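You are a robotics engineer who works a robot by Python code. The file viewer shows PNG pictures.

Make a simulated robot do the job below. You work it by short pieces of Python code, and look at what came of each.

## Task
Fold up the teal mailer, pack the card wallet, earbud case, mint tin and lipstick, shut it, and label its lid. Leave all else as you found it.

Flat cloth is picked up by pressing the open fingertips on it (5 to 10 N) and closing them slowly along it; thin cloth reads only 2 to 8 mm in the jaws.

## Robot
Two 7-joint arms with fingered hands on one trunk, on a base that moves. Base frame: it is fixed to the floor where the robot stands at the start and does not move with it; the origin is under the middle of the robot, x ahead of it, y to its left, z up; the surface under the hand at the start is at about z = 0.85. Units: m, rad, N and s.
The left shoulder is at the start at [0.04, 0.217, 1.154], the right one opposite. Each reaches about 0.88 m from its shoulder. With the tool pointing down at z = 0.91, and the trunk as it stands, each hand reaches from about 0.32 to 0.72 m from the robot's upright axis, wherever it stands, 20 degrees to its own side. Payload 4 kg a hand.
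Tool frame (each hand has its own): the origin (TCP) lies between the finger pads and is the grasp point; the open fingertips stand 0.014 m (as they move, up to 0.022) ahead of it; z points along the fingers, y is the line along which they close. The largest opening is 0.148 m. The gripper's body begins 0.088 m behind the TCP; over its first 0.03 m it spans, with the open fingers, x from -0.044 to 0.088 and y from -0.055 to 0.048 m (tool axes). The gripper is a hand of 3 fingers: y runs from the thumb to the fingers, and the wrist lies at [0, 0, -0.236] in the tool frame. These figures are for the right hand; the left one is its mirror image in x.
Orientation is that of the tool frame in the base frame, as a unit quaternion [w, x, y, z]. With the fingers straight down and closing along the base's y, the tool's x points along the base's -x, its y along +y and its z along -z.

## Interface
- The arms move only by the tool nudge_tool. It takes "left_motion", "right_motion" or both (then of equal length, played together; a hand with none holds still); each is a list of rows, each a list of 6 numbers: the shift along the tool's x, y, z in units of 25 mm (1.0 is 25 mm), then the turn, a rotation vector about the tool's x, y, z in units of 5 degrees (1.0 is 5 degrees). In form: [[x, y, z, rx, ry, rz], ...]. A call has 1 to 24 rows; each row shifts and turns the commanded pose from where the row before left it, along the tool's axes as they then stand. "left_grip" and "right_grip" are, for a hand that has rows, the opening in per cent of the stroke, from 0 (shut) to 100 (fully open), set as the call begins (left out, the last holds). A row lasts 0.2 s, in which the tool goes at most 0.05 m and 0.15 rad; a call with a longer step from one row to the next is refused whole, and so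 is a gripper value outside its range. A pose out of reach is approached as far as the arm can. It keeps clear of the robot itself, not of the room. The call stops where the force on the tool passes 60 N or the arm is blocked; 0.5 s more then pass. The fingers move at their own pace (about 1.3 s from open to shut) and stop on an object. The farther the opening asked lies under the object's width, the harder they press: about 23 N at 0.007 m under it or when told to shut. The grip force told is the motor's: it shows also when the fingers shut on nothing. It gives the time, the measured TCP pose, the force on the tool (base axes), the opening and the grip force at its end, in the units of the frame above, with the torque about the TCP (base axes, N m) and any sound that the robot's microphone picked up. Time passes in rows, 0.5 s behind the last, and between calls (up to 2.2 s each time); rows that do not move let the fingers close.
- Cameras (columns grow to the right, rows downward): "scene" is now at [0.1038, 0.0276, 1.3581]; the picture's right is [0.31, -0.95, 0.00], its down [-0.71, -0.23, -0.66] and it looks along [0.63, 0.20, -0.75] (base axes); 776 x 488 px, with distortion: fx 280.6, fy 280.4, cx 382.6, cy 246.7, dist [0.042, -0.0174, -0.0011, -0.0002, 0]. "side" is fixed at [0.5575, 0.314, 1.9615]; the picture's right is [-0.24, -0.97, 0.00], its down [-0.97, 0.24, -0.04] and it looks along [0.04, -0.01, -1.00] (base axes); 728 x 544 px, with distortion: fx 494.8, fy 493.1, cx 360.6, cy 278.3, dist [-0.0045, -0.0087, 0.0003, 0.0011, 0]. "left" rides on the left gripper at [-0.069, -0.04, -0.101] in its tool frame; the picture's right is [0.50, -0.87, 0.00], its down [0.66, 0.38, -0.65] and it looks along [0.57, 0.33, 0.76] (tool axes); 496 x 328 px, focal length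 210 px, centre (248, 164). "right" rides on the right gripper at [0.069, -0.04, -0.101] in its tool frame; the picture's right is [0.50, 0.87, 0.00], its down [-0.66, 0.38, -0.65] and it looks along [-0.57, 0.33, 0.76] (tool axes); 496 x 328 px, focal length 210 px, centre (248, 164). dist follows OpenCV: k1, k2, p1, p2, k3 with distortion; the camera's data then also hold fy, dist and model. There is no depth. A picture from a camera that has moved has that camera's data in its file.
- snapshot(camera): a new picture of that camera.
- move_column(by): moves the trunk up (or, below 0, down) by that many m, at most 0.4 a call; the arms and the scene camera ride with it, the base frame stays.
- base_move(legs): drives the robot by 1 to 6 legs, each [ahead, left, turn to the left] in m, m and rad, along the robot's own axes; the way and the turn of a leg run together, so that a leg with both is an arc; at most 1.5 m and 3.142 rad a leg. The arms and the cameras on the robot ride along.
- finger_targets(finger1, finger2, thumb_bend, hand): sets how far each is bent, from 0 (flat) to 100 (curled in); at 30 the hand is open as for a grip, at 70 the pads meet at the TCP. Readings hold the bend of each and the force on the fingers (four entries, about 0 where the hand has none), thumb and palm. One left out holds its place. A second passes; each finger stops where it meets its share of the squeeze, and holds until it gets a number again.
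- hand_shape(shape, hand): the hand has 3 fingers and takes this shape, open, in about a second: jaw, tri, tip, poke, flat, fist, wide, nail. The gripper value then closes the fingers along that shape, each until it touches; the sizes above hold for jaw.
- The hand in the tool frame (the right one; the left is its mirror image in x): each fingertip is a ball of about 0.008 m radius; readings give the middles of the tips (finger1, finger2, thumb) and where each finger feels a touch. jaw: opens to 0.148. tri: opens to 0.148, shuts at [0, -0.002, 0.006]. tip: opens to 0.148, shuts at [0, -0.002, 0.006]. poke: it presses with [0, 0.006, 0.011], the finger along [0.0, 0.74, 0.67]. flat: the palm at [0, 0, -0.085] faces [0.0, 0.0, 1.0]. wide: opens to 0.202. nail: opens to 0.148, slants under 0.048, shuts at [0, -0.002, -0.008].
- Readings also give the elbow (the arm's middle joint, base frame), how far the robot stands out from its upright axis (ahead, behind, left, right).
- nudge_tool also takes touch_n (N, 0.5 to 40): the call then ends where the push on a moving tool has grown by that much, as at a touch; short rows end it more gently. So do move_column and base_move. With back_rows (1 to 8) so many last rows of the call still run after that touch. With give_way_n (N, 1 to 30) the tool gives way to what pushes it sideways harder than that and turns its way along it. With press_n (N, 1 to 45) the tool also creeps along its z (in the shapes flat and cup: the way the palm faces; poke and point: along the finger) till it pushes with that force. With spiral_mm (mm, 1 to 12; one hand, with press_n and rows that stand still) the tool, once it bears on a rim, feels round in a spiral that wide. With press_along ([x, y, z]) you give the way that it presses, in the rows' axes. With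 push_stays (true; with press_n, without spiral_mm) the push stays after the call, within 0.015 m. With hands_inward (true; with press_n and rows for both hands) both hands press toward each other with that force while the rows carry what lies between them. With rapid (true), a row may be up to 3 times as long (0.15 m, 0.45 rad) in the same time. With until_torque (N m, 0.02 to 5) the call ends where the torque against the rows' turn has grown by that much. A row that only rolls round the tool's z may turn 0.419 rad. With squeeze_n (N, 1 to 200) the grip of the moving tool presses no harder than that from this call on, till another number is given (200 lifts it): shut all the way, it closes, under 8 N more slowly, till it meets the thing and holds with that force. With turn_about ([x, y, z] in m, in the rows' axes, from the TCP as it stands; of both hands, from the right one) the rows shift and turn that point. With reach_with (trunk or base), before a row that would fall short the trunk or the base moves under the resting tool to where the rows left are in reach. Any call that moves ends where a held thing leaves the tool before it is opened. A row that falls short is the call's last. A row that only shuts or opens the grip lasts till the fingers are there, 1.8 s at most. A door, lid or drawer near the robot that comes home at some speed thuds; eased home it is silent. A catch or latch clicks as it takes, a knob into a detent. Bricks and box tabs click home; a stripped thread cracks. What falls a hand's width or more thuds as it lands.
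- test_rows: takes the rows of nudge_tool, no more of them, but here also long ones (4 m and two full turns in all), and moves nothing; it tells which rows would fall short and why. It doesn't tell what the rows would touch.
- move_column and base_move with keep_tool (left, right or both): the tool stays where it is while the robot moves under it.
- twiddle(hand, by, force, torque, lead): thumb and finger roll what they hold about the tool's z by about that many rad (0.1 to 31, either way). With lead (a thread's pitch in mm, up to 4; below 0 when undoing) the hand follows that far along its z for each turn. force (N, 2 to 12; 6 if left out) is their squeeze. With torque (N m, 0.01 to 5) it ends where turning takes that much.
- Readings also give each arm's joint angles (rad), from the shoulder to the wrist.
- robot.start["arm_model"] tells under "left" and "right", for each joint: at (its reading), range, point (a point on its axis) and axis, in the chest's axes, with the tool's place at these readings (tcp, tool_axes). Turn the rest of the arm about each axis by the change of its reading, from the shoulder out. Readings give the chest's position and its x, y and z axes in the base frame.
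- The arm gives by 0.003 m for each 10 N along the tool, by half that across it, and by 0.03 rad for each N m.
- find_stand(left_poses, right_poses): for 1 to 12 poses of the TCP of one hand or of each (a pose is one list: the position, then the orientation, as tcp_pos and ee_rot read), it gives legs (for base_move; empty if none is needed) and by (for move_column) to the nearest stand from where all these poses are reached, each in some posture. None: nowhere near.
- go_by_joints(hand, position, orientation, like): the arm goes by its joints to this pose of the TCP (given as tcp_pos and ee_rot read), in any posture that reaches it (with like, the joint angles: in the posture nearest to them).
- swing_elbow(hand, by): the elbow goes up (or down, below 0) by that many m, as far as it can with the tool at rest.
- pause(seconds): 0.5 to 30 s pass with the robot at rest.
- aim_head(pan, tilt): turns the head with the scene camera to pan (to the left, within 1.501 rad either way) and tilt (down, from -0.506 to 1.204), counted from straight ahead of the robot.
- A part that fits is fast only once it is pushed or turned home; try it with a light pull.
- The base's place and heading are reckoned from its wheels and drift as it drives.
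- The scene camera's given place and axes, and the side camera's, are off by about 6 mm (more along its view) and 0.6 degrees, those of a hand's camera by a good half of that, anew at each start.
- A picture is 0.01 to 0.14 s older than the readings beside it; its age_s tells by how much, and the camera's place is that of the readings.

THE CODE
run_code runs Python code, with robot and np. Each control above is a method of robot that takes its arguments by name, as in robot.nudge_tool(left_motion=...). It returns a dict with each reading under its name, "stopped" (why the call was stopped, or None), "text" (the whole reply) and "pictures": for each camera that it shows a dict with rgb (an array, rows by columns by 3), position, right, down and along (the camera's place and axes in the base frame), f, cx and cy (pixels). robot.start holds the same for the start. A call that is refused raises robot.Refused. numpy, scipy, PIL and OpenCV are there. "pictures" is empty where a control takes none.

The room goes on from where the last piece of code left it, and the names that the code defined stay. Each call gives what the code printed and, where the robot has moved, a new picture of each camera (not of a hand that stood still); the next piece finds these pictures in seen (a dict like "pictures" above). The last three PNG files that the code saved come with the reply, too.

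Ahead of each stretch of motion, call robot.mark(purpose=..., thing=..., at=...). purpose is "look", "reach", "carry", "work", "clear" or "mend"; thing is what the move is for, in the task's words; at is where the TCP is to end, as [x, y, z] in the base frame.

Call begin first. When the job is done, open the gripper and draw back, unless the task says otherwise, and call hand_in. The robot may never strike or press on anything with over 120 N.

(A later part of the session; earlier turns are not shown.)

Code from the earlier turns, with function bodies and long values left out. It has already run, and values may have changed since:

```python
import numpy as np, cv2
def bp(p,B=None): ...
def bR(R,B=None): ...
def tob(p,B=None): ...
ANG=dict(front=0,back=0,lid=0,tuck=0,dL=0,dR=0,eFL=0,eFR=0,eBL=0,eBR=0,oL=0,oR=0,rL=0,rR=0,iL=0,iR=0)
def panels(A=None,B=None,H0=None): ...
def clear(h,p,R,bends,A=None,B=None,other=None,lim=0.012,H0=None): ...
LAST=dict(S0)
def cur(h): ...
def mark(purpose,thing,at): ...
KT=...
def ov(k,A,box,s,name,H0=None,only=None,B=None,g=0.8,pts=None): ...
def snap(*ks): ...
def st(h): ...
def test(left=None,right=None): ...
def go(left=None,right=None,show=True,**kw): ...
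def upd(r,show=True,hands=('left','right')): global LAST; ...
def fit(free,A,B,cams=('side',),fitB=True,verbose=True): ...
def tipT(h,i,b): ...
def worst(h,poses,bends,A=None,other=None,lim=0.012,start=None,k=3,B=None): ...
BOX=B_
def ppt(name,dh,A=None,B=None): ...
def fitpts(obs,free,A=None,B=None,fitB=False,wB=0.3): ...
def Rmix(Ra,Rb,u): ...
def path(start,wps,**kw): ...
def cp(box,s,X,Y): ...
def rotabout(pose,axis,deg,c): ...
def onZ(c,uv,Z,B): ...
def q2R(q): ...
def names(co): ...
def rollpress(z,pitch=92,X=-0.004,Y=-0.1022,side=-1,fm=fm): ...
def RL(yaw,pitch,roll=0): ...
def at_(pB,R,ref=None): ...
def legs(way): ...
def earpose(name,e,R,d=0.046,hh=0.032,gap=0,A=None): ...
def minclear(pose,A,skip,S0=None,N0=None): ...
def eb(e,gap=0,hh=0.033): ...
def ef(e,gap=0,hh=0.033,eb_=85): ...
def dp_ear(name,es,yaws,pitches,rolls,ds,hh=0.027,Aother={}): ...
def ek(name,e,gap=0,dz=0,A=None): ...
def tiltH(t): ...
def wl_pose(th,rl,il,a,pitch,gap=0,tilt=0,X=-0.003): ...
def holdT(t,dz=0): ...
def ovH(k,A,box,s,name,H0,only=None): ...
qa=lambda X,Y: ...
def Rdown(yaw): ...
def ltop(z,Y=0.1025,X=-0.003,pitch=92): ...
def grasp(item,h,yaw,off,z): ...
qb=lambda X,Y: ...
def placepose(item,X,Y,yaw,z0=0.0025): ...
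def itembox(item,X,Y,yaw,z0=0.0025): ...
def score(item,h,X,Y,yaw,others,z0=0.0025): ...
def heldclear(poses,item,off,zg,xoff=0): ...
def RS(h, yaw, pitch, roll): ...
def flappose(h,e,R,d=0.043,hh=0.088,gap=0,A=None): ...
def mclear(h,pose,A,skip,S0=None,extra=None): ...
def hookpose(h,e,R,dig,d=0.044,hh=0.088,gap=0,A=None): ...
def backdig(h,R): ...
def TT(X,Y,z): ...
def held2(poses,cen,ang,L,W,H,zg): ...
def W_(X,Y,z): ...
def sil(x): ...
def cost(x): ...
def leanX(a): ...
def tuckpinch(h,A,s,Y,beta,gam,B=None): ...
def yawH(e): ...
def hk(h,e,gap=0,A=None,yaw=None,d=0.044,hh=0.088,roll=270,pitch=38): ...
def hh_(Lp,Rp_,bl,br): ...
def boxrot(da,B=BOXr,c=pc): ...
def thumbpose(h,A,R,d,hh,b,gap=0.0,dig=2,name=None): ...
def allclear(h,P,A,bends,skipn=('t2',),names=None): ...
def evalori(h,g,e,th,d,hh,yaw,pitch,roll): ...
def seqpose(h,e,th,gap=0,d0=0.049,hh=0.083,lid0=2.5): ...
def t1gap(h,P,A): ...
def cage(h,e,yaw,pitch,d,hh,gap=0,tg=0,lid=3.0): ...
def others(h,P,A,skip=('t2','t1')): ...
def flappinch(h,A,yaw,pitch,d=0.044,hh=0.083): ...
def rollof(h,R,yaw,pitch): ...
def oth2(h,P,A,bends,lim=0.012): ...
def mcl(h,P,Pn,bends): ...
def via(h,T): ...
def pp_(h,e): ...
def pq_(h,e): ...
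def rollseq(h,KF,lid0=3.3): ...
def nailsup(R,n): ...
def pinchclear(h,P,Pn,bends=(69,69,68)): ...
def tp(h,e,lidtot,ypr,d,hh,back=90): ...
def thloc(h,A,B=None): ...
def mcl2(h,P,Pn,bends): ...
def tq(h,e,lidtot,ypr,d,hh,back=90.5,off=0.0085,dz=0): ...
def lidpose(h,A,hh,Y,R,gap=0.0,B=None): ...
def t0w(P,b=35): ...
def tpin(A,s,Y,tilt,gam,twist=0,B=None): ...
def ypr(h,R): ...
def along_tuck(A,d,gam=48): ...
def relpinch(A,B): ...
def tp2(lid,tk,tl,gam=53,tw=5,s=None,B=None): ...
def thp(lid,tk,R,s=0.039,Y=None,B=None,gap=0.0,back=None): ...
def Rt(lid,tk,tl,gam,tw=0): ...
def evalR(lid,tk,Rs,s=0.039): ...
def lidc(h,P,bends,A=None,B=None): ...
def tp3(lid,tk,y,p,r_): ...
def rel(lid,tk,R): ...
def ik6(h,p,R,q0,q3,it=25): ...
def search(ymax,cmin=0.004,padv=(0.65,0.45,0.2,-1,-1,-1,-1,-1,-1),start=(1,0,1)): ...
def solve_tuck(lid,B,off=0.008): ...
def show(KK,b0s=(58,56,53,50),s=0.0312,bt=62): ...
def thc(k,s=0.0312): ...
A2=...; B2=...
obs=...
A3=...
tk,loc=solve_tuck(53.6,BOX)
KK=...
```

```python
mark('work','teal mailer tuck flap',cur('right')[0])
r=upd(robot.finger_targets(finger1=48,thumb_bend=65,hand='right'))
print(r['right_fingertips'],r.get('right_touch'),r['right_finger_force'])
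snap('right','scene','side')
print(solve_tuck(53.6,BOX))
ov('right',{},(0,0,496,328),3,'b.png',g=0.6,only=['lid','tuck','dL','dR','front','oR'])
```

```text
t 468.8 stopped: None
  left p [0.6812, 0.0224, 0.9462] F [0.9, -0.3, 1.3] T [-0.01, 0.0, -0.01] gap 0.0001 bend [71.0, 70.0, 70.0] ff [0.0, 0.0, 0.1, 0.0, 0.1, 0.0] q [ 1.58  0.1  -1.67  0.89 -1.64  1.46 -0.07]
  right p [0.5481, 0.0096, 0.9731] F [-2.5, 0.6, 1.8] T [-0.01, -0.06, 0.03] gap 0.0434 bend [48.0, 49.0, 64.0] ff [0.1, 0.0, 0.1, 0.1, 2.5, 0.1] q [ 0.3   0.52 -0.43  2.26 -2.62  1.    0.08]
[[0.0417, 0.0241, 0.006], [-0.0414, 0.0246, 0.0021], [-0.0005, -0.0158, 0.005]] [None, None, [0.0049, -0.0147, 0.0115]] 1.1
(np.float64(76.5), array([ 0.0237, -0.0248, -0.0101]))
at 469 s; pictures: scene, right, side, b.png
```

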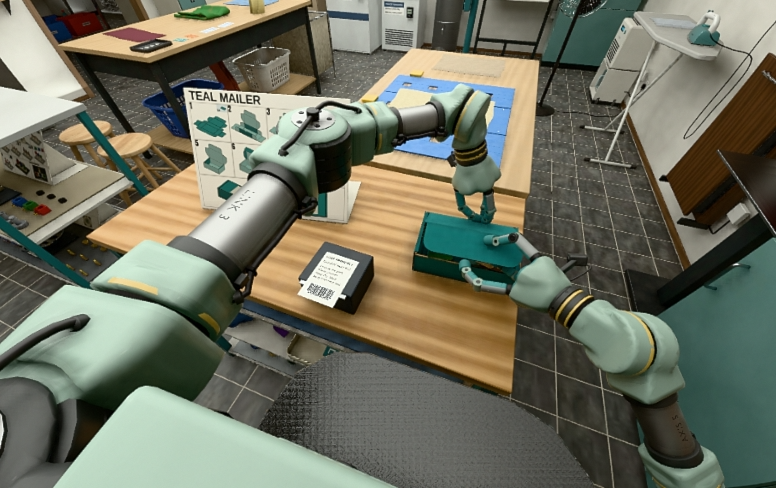

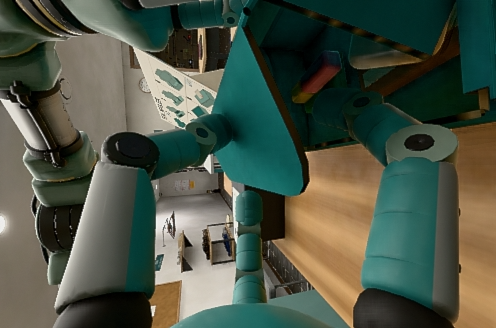

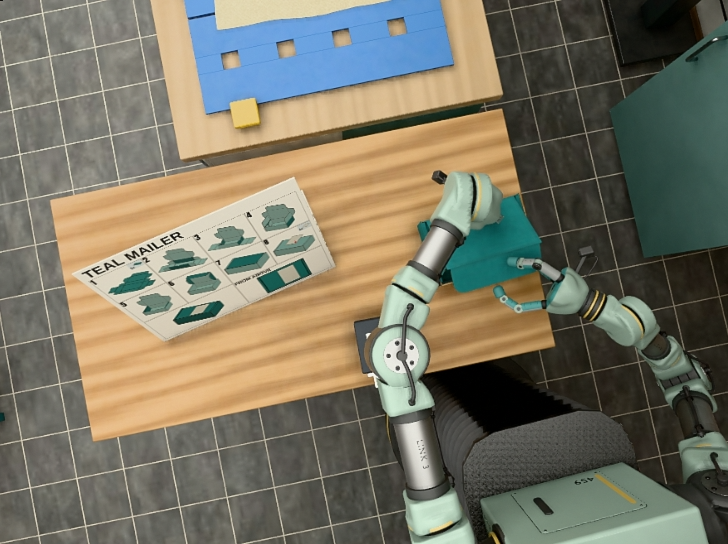

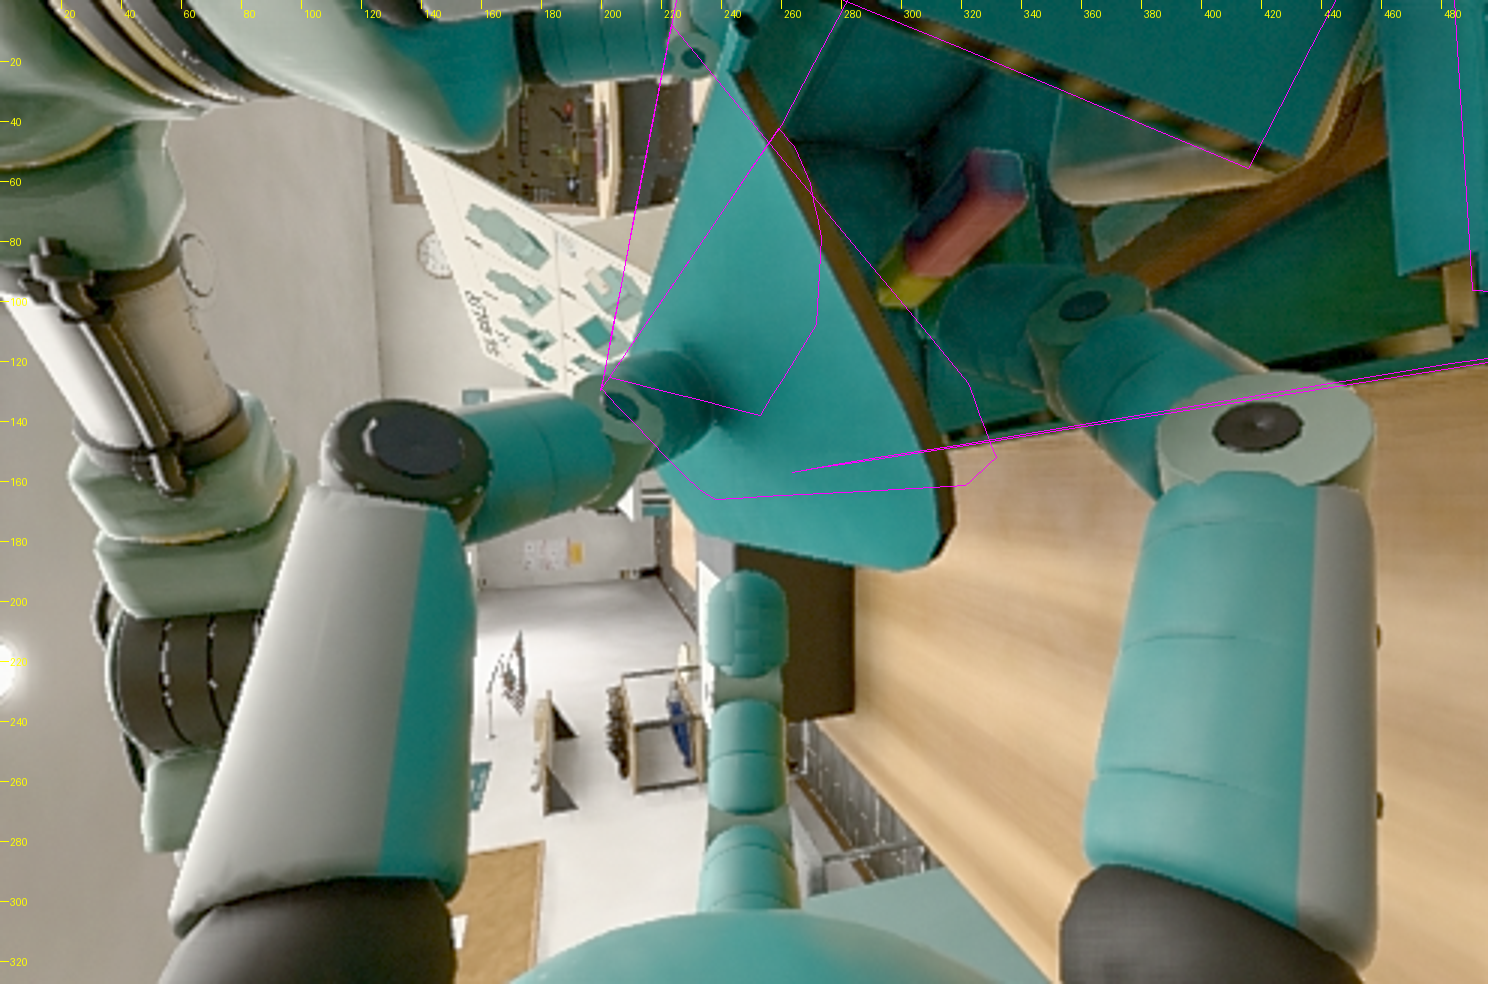

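```python
obs=[('right','dR',(0.057,0.106),(428,57)),('right','tuck',(0,-0.092),(246,23)),('right','tuck',(0.044,-0.092),(311,150))]
A3,B3=fitpts(obs,['lid','tuck'],{'lid':57,'tuck':58},[0.6235,0.040,2.5],fitB=True,wB=1.0)
A3={'lid':A3['lid'],'tuck':A3['tuck']}
print(solve_tuck(A3['lid'],B3))
A2,B2=fit(['lid'],A3,B3,cams=('side',))
ov('right',A3,(0,0,496,328),3,'b.png',g=0.6,B=B3,only=['lid','tuck','dL','dR','front','oR'])
ov('scene',A3,(390,170,570,320),7,'a.png',B=B3,only=['lid','tuck','dL','dR','front','oR','oL','back'])
ov('side',A3,(410,180,580,310),7,'c.png',B=B3,only=['lid','tuck','dL','dR','front','oR','oL'])
print(lidc('left',cur('left'),LAST['left_bend'],A3,B3))
print(KT)
```

```text
{'lid': np.float64(56.9), 'tuck': np.float64(59.4)} [0.6255 0.0411 2.4631] res [-2.4 -2.1 -1.4 -1.3  2.5  3.9  2.   1.1 -0. ]
(np.float64(56.5), array([ 0.0216, -0.0258, -0.008 ]))
box [0.6241 0.0365 2.8327] {'lid': 56.9, 'tuck': 59.4}
{'t0': (np.float64(2.0), 23, -17), 't1': (np.float64(3.0), 29, -27), 't2': (np.float64(9.5), 18, -26), 'f0': (np.float64(4.7), 26, -8), 'f1': (np.float64(6.7), 38, -28), 'f2': (np.float64(17.4), 19, -24), 'cam': (np.float64(99.5), 10, 65), 'palm': (np.float64(62.4), 98, 29)}
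{0: [(0.037, -0.04), (0.037, -0.007), (0.037, 0.015)], 30: [(0.065, -0.047), (0.0766, -0.0163), (0.082, 0.006)], 50: [(0.0634, -0.0475), (0.05, -0.017), (0.0444, 0.006)], 70: [(0.042, -0.043), (0.018, -0.018), (0.008, 0.0055)]}
at 469 s; pictures: b.png, a.png, c.png
```

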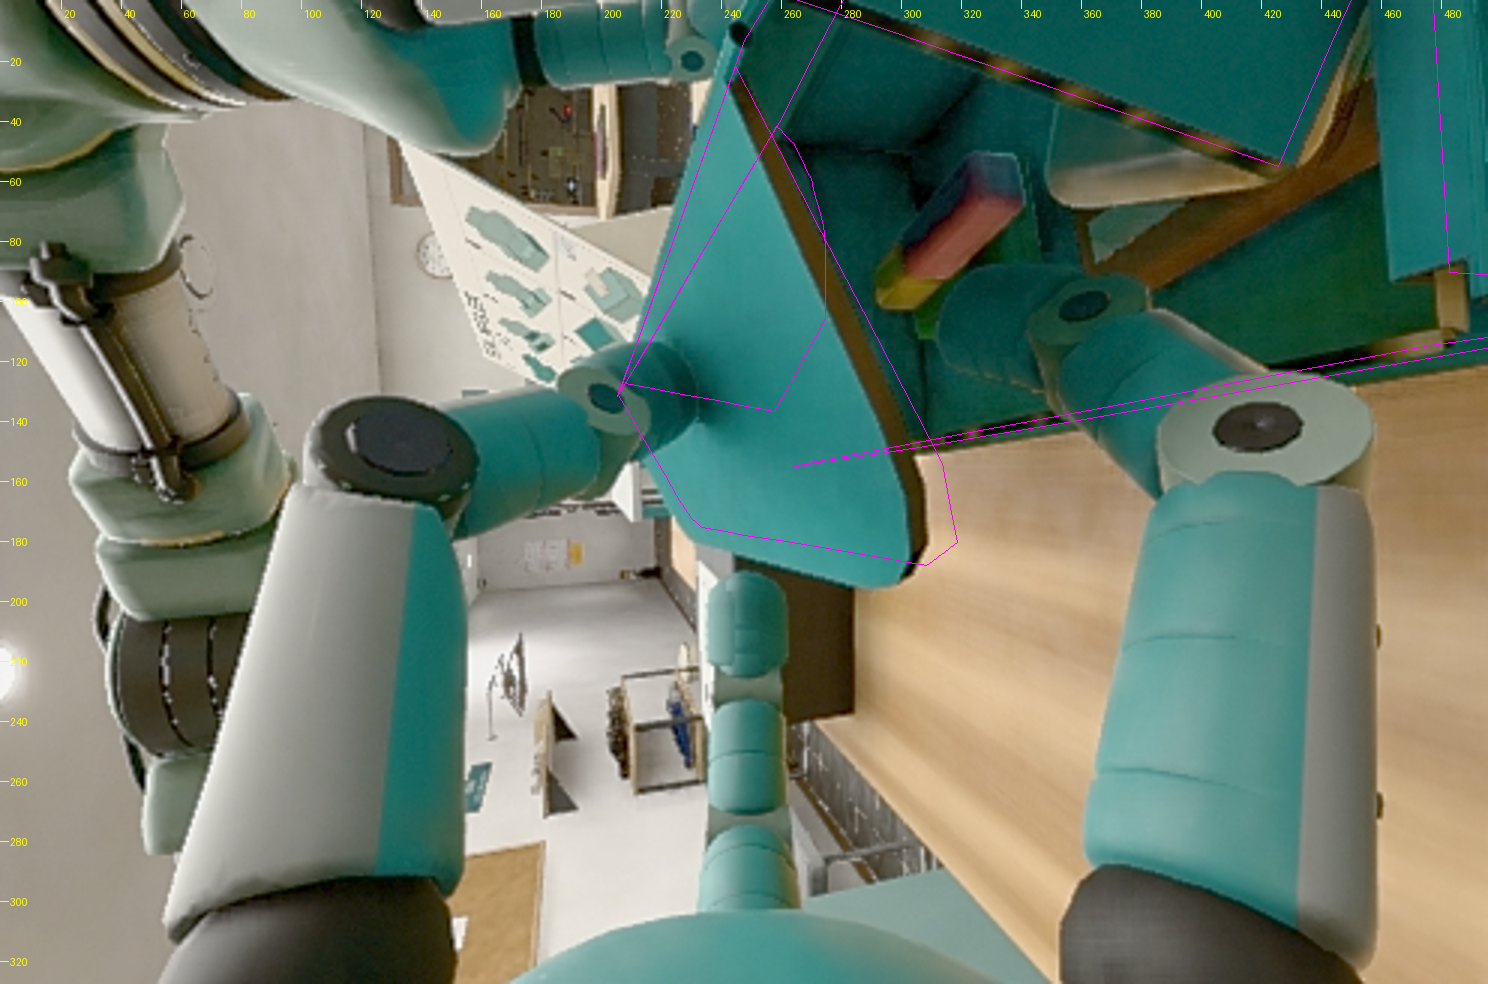

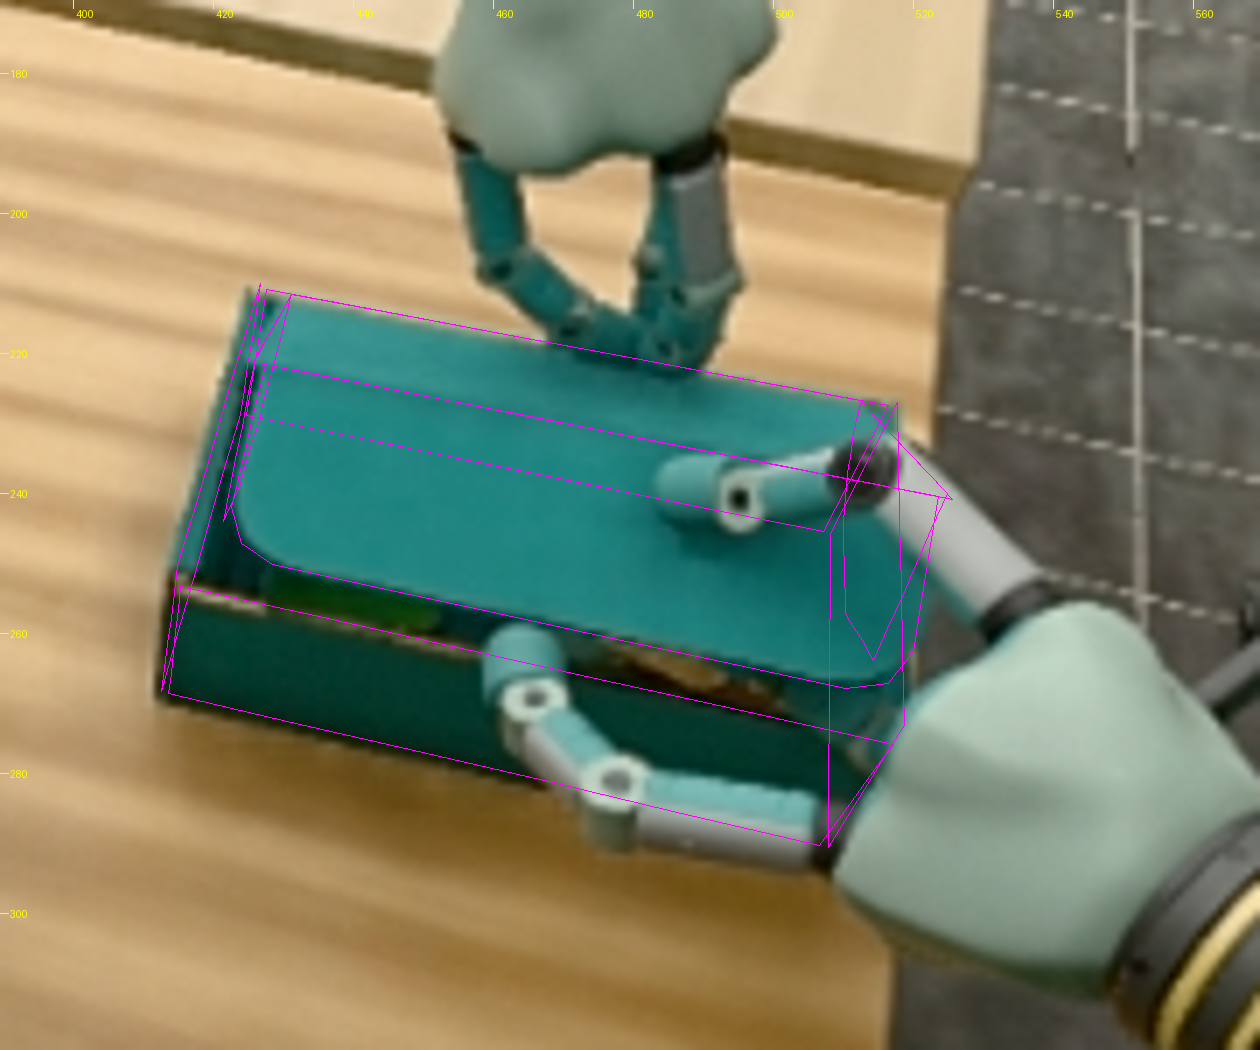

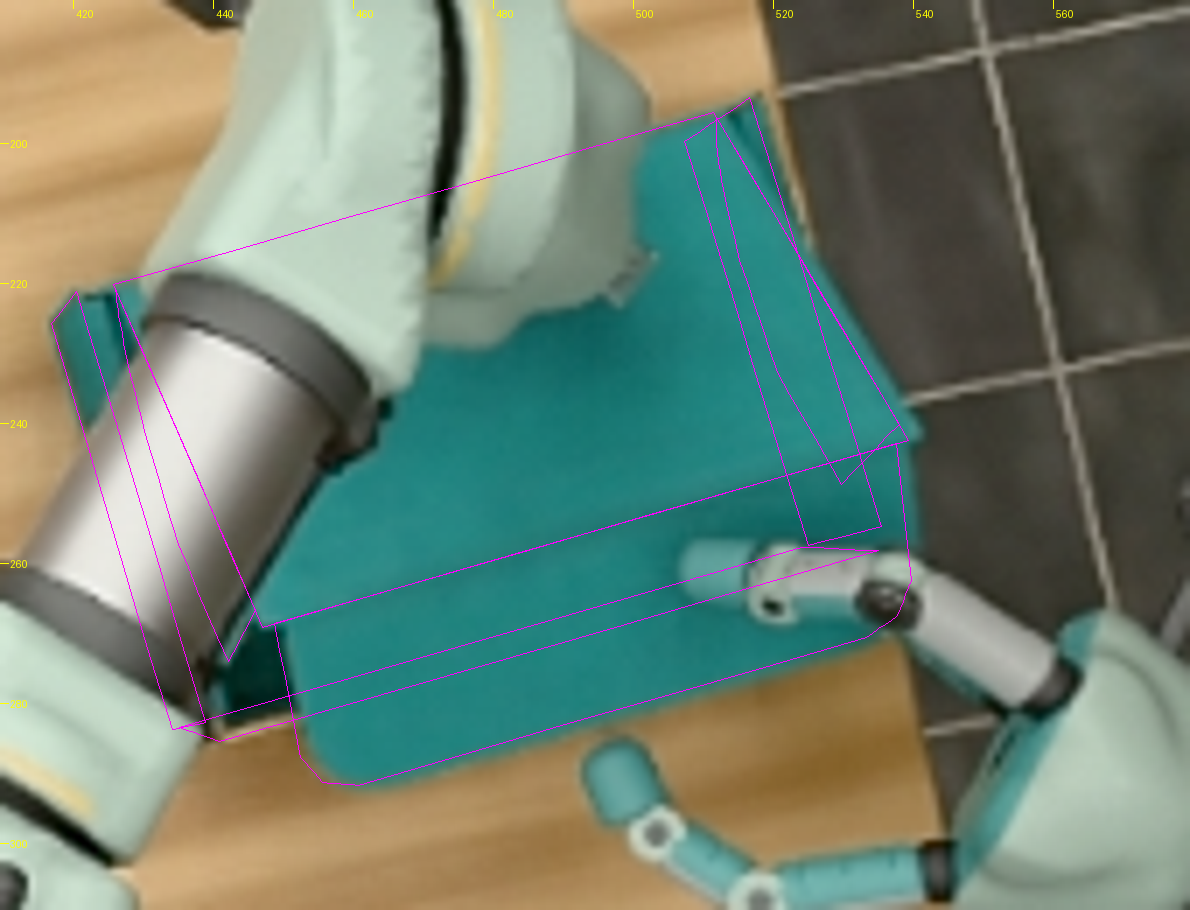

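```python
BOX[:]=[0.6242,0.0395,2.6]; ANG.update({'lid':56.3,'tuck':55})
XB=bR(np.eye(3))[:,0]; YB=bR(np.eye(3))[:,1]
BT=37; TBo=tipT('right',2,BT); print(TBo)
def nsup(v): return abs(v[0])*0.0052-0.0056*v[1]+0.0081*v[2]
def tho(lid,tk,y,p,ro,s=0.048,Y=-0.024,gap=0.0,B=None):
    R=RS('right',y,p,ro); M,_=panels({'lid':lid,'tuck':tk},B)['tuck']; v=R.T@M[:3,2]
    off=max(0.0072,nsup(v))+0.00125+gap
    return (M[:3,3]+M[:3,:3]@np.array([s,Y,-off])-R@TBo,R)
KK=[(55,42,41,20,186),(55,55,41,20,186),(55,70,41,21,186),(55,82,41,23,187),(55,92,41,27,189),(56,101,41,31,192),(59,106,41,34,195),(63,107,41,36,197),(66,107,41,37,198)]
for k in KK:
    w=tho(*k); A={'lid':k[0],'tuck':k[1]}; M=panels(A)['tuck'][0]; v=w[1].T@M[:3,2]
    print(k,np.round(tob(w[0])[0],3),'v',np.round(v,2),round(1000*nsup(v),1),'tip',np.round(tob(M[:3,3]+0.058*M[:3,0])[0,[0,2]],4),{a:b for a,b in clear('right',*w,[70,70,BT],A,lim=0.016).items()})
W=[tho(*k) for k in KK]
Pr=path(st('right'),W,step=0.015,rstep=0.12); print(len(Pr),test(right=Pr[:24]))
print(np.round(tob(cur('right')[0])[0],3), np.round(tob(ppt('front',(0.065,0)))[0],4))
```

```text
[ 0.     -0.0688  0.006 ]
(55, 42, 41, 20, 186) [-0.117 -0.041  0.08 ] v [0.2  0.88 0.42] -0.5 tip [-0.1012  0.1326] {'t2-tuck': -1, 'f2-tuck': 2}
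(55, 55, 41, 20, 186) [-0.116 -0.041  0.069] v [0.35 0.76 0.54] 1.9 tip [-0.0979  0.1199] {'t2-tuck': -1, 'f2-tuck': 3}
(55, 70, 41, 21, 186) [-0.113 -0.042  0.058] v [0.51 0.57 0.65] 4.7 tip [-0.0906  0.1066] {'t2-tuck': -1, 'f2-tuck': 3}
(55, 82, 41, 23, 187) [-0.11  -0.043  0.05 ] v [0.61 0.35 0.71] 6.9 tip [-0.0825  0.0976] {'t2-tuck': -1, 'f2-tuck': 4}
(55, 92, 41, 27, 189) [-0.11  -0.044  0.047] v [0.67 0.12 0.74] 8.8 tip [-0.0745  0.0915] {'t2-tuck': 1, 'f2-tuck': 6}
(56, 101, 41, 31, 192) [-0.11  -0.045  0.044] v [ 0.69 -0.14  0.71] 10.1 tip [-0.0667  0.085 ] {'t2-tuck': 2, 'f2-tuck': 7}
(59, 106, 41, 34, 195) [-0.113 -0.044  0.037] v [ 0.67 -0.34  0.66] 10.7 tip [-0.0627  0.0765] {'t2-tuck': 3, 'f2-tuck': 8, 't2-front': 15}
(63, 107, 41, 36, 197) [-0.116 -0.044  0.029] v [ 0.64 -0.46  0.62] 10.9 tip [-0.0621  0.0672] {'t2-tuck': 3, 't2-front': 5, 'f2-tuck': 7, 'f2-front': 8, 'f0-table': 14, 't0-table': 14}
(66, 107, 41, 37, 198) [-0.118 -0.043  0.023] v [ 0.62 -0.53  0.58] 10.9 tip [-0.062   0.0605] {'t2-front': -3, 'f2-front': 1, 't2-tuck': 3, 'f2-tuck': 7, 'f0-table': 7, 't0-table': 8, 't1-table': 11, 'f1-table': 13}
11 True
[-0.077 -0.026  0.122] [-0.0753 -0.      0.0654]
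at 469 s; pictures: scene, side
```

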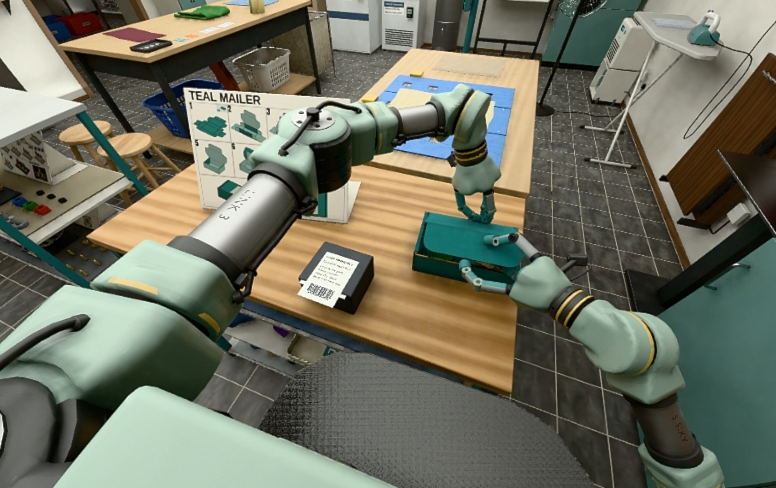

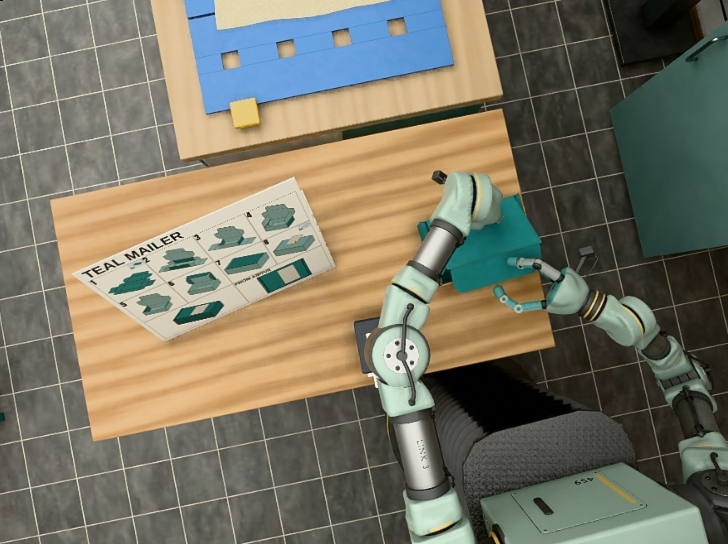

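```python
nin=panels()['lid'][0][:3,2]
s0=st('right'); RA=RS('right',41,20,186); b0=tob(s0[0])[0]
W=[(bp(b0+[-0.010,0,0.007]),s0[1]),(bp(b0+[-0.040,-0.005,0.003]),Rmix(s0[1],RA,0.3)),(bp([-0.140,-0.041,0.100]),RA)]
Pr=path(s0,W,step=0.016)
for A in ({'lid':55,'tuck':48},{'lid':54,'tuck':40}): print(worst('right',Pr,[48,49,62],A,lim=0.01))
for b in ([48,49,62],[55,55,52],[62,62,44],[70,70,37]): print(b,clear('right',*W[-1],b,{'lid':55,'tuck':42},lim=0.02))
p,R=st('left'); Lp=path(st('left'),[(p+nin*0.0012,R)],n=2)
print(len(Pr),test(Lp,Pr))
```

```text
{'t2-tuck': (-2, 0), 'f2-tuck': (3, 0), 't1-tuck': (5, 0), 'f0-front': (6, 0)}
{'t2-tuck': (-7, 0), 'f2-tuck': (-3, 0), 'f0-front': (6, 0)}
[48, 49, 62] {}
[55, 55, 52] {'t2-tuck': 14, 'f2-tuck': 19}
[62, 62, 44] {'t2-tuck': 16}
[70, 70, 37] {}
6 True
at 469 s; pictures: scene, side
```

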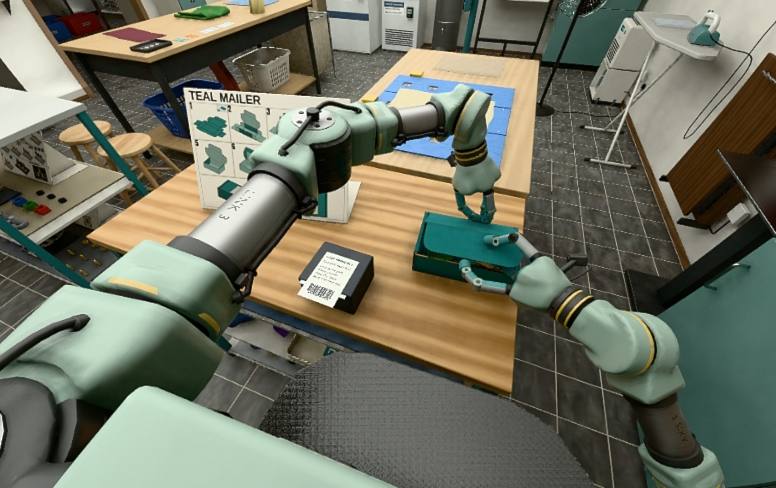

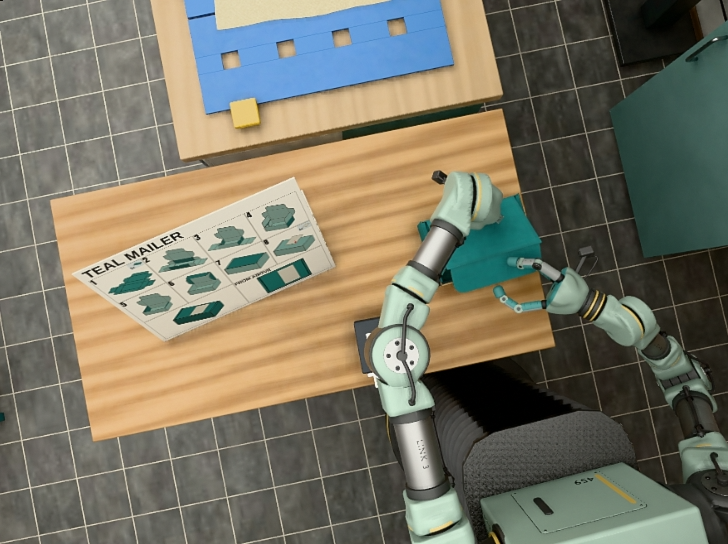

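```python
W=[(bp(b0+[-0.007,0,0.010]),s0[1]),(bp(b0+[-0.036,-0.004,0.008]),Rmix(s0[1],RA,0.25)),(bp([-0.140,-0.041,0.100]),RA)]
Pr=path(s0,W,step=0.014)
print(len(Pr),worst('right',Pr,[48,49,62],{'lid':55,'tuck':48},lim=0.01))
mark('mend','teal mailer tuck flap',W[-1][0])
r=go(left=Lp,right=Pr,squeeze_n=30)
if not r['stopped']:
    r=upd(robot.finger_targets(finger1=70,finger2=70,thumb_bend=BT,hand='right'))
    print(r['right_fingertips'])
snap('right','scene','side')
A2,B2=fit(['lid','tuck'],{'lid':54,'tuck':42},BOX,cams=('side','scene'))
ov('right',A2,(0,0,496,328),3,'b.png',g=0.6,B=B2,only=['lid','tuck','dL','dR','front','oR'])
ov('scene',A2,(390,170,570,320),7,'a.png',B=B2,only=['lid','tuck','dL','dR','front','oR','oL','back'])
print(lidc('left',cur('left'),LAST['left_bend'],A2,B2))
```

```text
8 {'t2-tuck': (-2, 0), 'f2-tuck': (3, 0), 't1-tuck': (3, 0), 'f0-front': (6, 0), 'f1-tuck': (9, 0)}
t 471.5 stopped: None
  left p [0.6809, 0.0227, 0.9452] F [2.5, 1.4, 2.8] T [0.03, 0.0, 0.03] gap 0.0001 bend [71.0, 70.0, 70.0] ff [0.0, 0.1, 0.0, 0.1, 0.0, 0.1] q [ 1.59  0.1  -1.67  0.9  -1.64  1.46 -0.06]
  right p [0.4835, -0.0068, 0.9487] F [0.1, 1.0, 0.0] T [0.02, 0.02, -0.03] gap 0.0441 bend [48.0, 48.0, 65.0] ff [0.1, 0.0, 0.1, 0.0, 0.1, 0.0] q [ 0.24  0.69 -0.5   2.44 -2.7   1.05 -0.04]
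   left miss mm [ 0.9 -0.2  0.7] deg [-0.   0.2 -0.1] elbow [0.4548, 0.2861, 1.1842]
   right miss mm [-2.7  1.  -2.3] deg [0.2 0.2 0.1] elbow [0.1927, -0.3811, 0.9066]
t 472.8 stopped: None
  left p [0.6809, 0.0227, 0.9452] F [2.5, -0.2, 3.3] T [-0.02, 0.02, 0.01] gap 0.0001 bend [71.0, 70.0, 70.0] ff [0.0, 0.1, 0.0, 0.1, 0.1, 0.0] q [ 1.59  0.1  -1.67  0.9  -1.64  1.46 -0.06]
  right p [0.4837, -0.0066, 0.9489] F [0.0, -0.1, 0.1] T [-0.03, 0.02, 0.01] gap 0.0626 bend [67.0, 66.0, 39.0] ff [0.0, 0.0, 0.1, 0.0, 0.0, 0.0] q [ 0.24  0.69 -0.5   2.44 -2.7   1.05 -0.04]
[[0.0108, 0.0066, 0.0077], [-0.0129, 0.0064, 0.0084], [-0.0008, -0.0708, 0.0056]]
box [0.6235 0.0396 2.1622] {'lid': 53.0, 'tuck': 43.7}
{'t0': (np.float64(0.7), 22, -15), 't1': (np.float64(1.3), 28, -25), 't2': (np.float64(8.5), 17, -24), 'f0': (np.float64(3.2), 25, -6), 'f1': (np.float64(4.4), 37, -26), 'f2': (np.float64(16.3), 19, -22), 'cam': (np.float64(98.5), 17, 68), 'palm': (np.float64(55.7), 102, 31)}
at 473 s; pictures: scene, right, side, b.png, a.png
```

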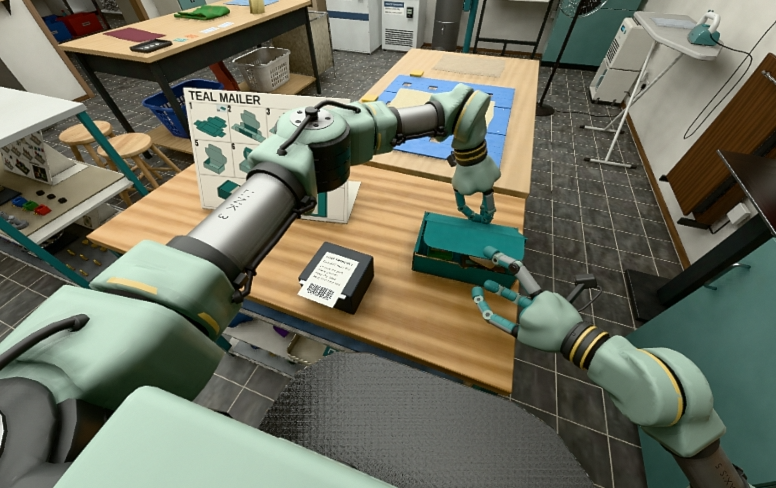

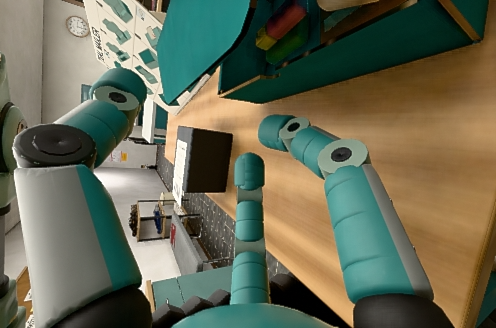

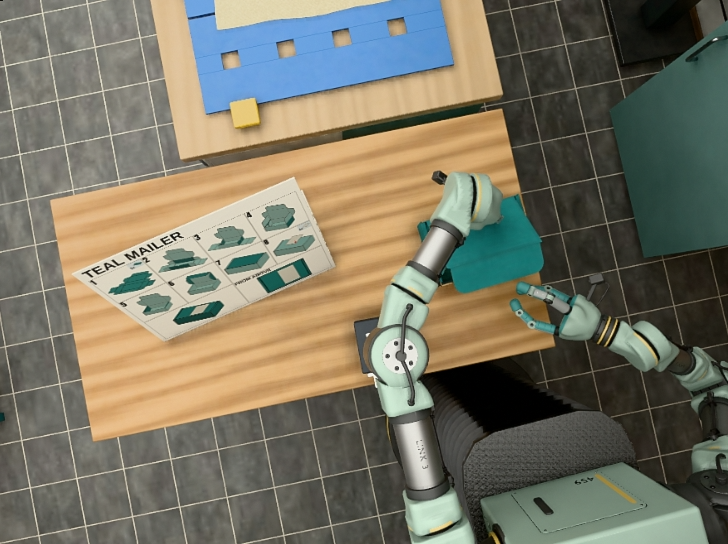

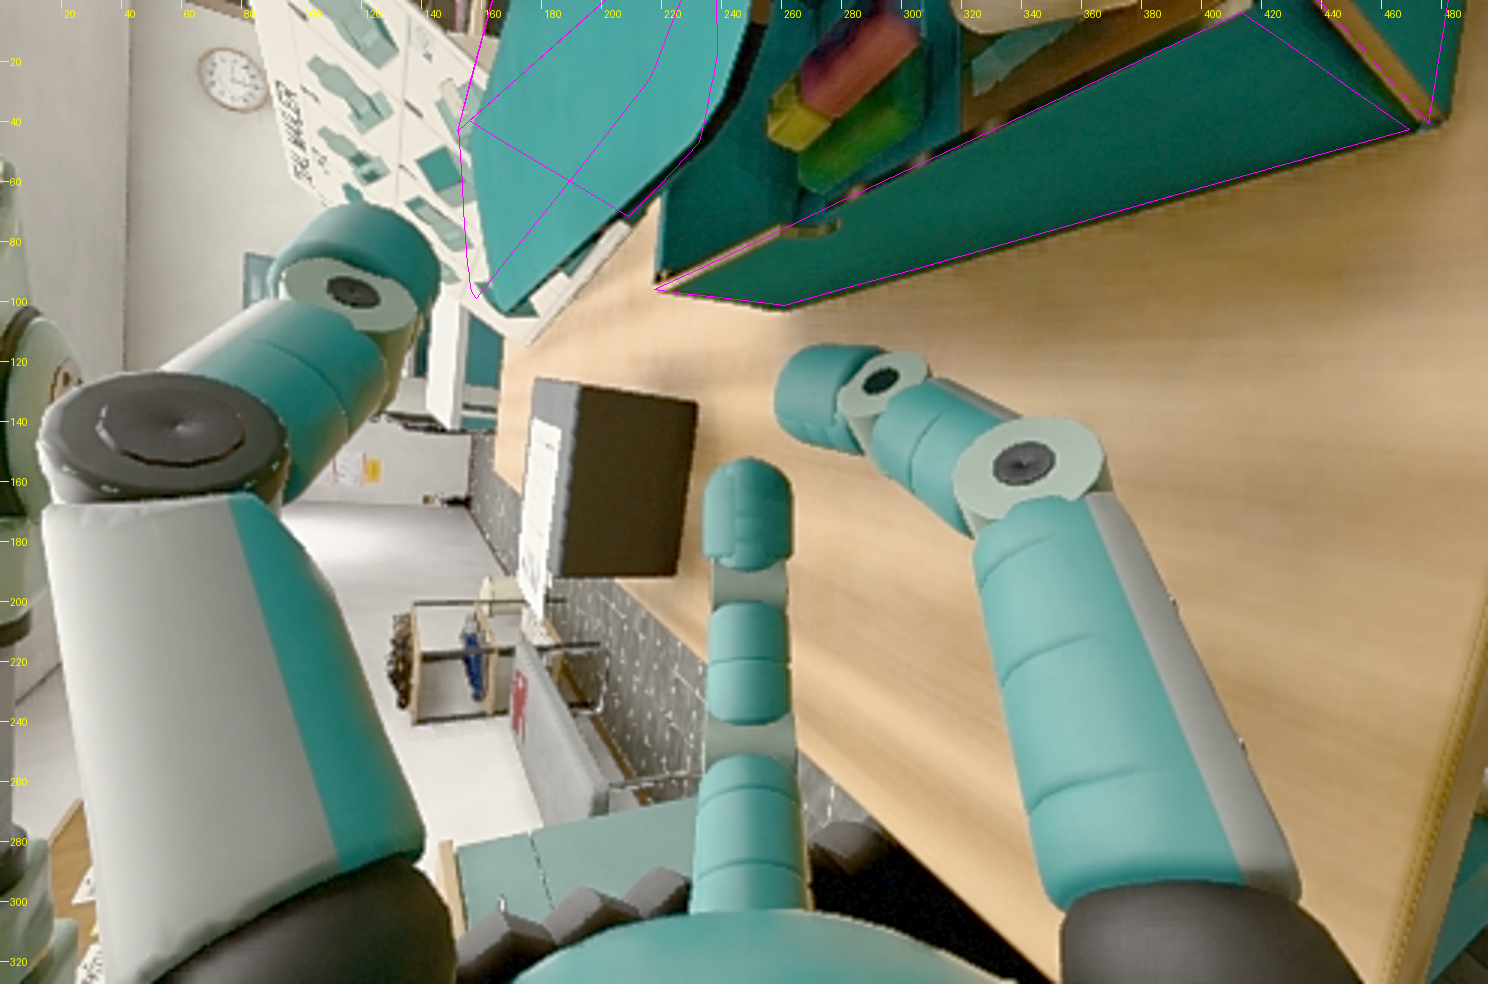

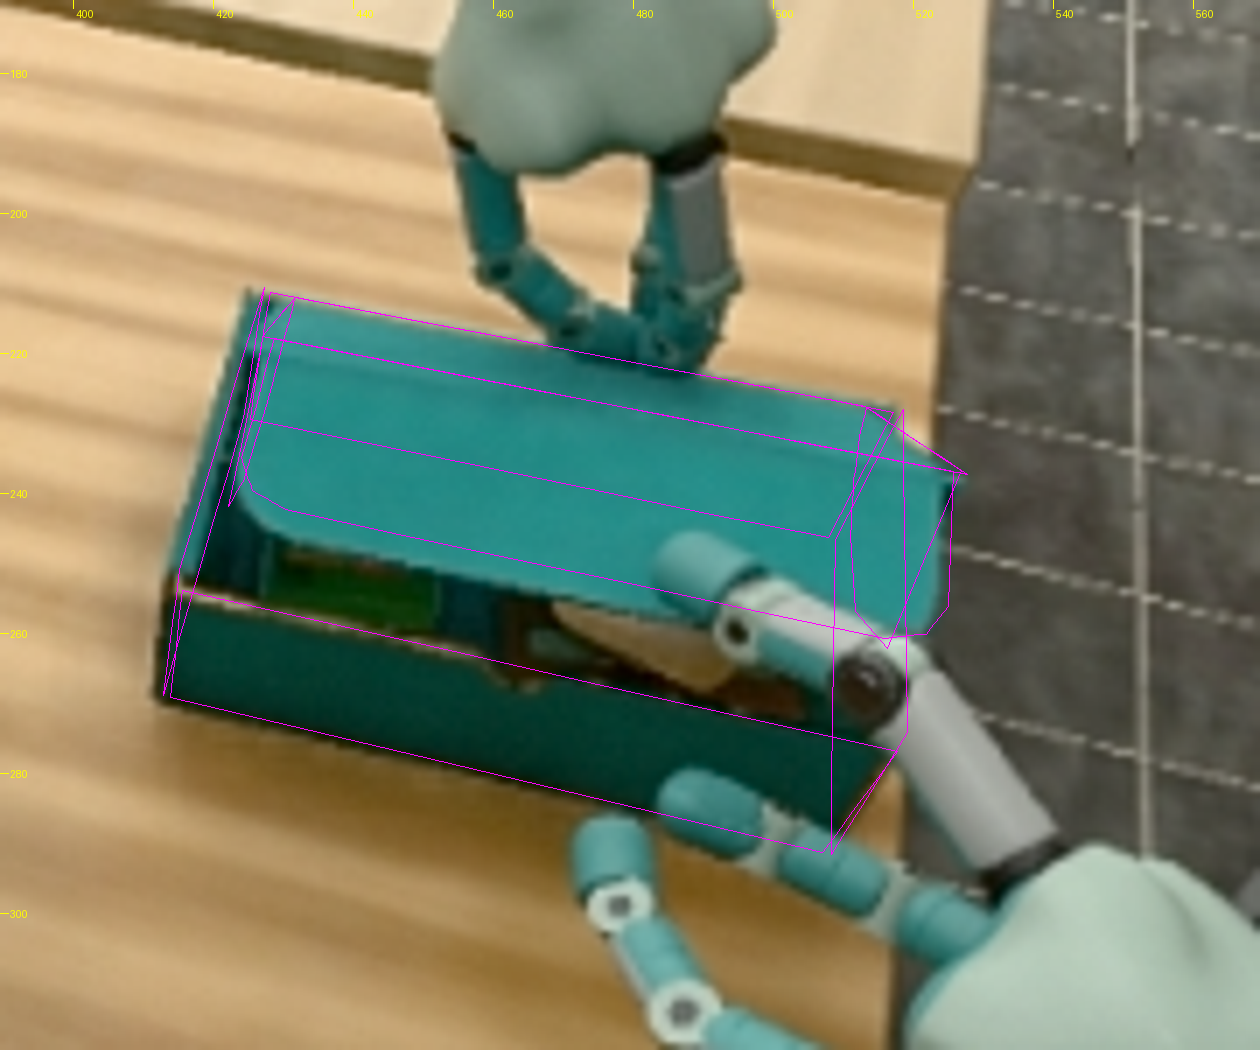

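```python
BOX[:]=[0.6236,0.0398,2.3]; ANG.update({'lid':55.0,'tuck':45})
XB=bR(np.eye(3))[:,0]; YB=bR(np.eye(3))[:,1]
ov('right',{},(100,0,400,150),5,'b.png',g=0.6,only=['lid','tuck','dL','dR','front','oR'])
ov('scene',{},(390,170,570,320),7,'a.png',only=['lid','tuck','dL','dR','front','oR','oL','back'])
ov('side',{},(410,180,580,310),7,'c.png',only=['lid','tuck','dL','dR','front','oR','oL'])
print(lidc('left',cur('left'),LAST['left_bend']))
```

```text
{'t0': (np.float64(1.3), 21, -15), 't1': (np.float64(2.2), 28, -25), 't2': (np.float64(9.0), 17, -24), 'f0': (np.float64(3.9), 24, -6), 'f1': (np.float64(5.6), 37, -26), 'f2': (np.float64(16.9), 18, -23), 'cam': (np.float64(99.0), 12, 67), 'palm': (np.float64(59.1), 99, 31)}
at 473 s; pictures: b.png, a.png, c.png
```

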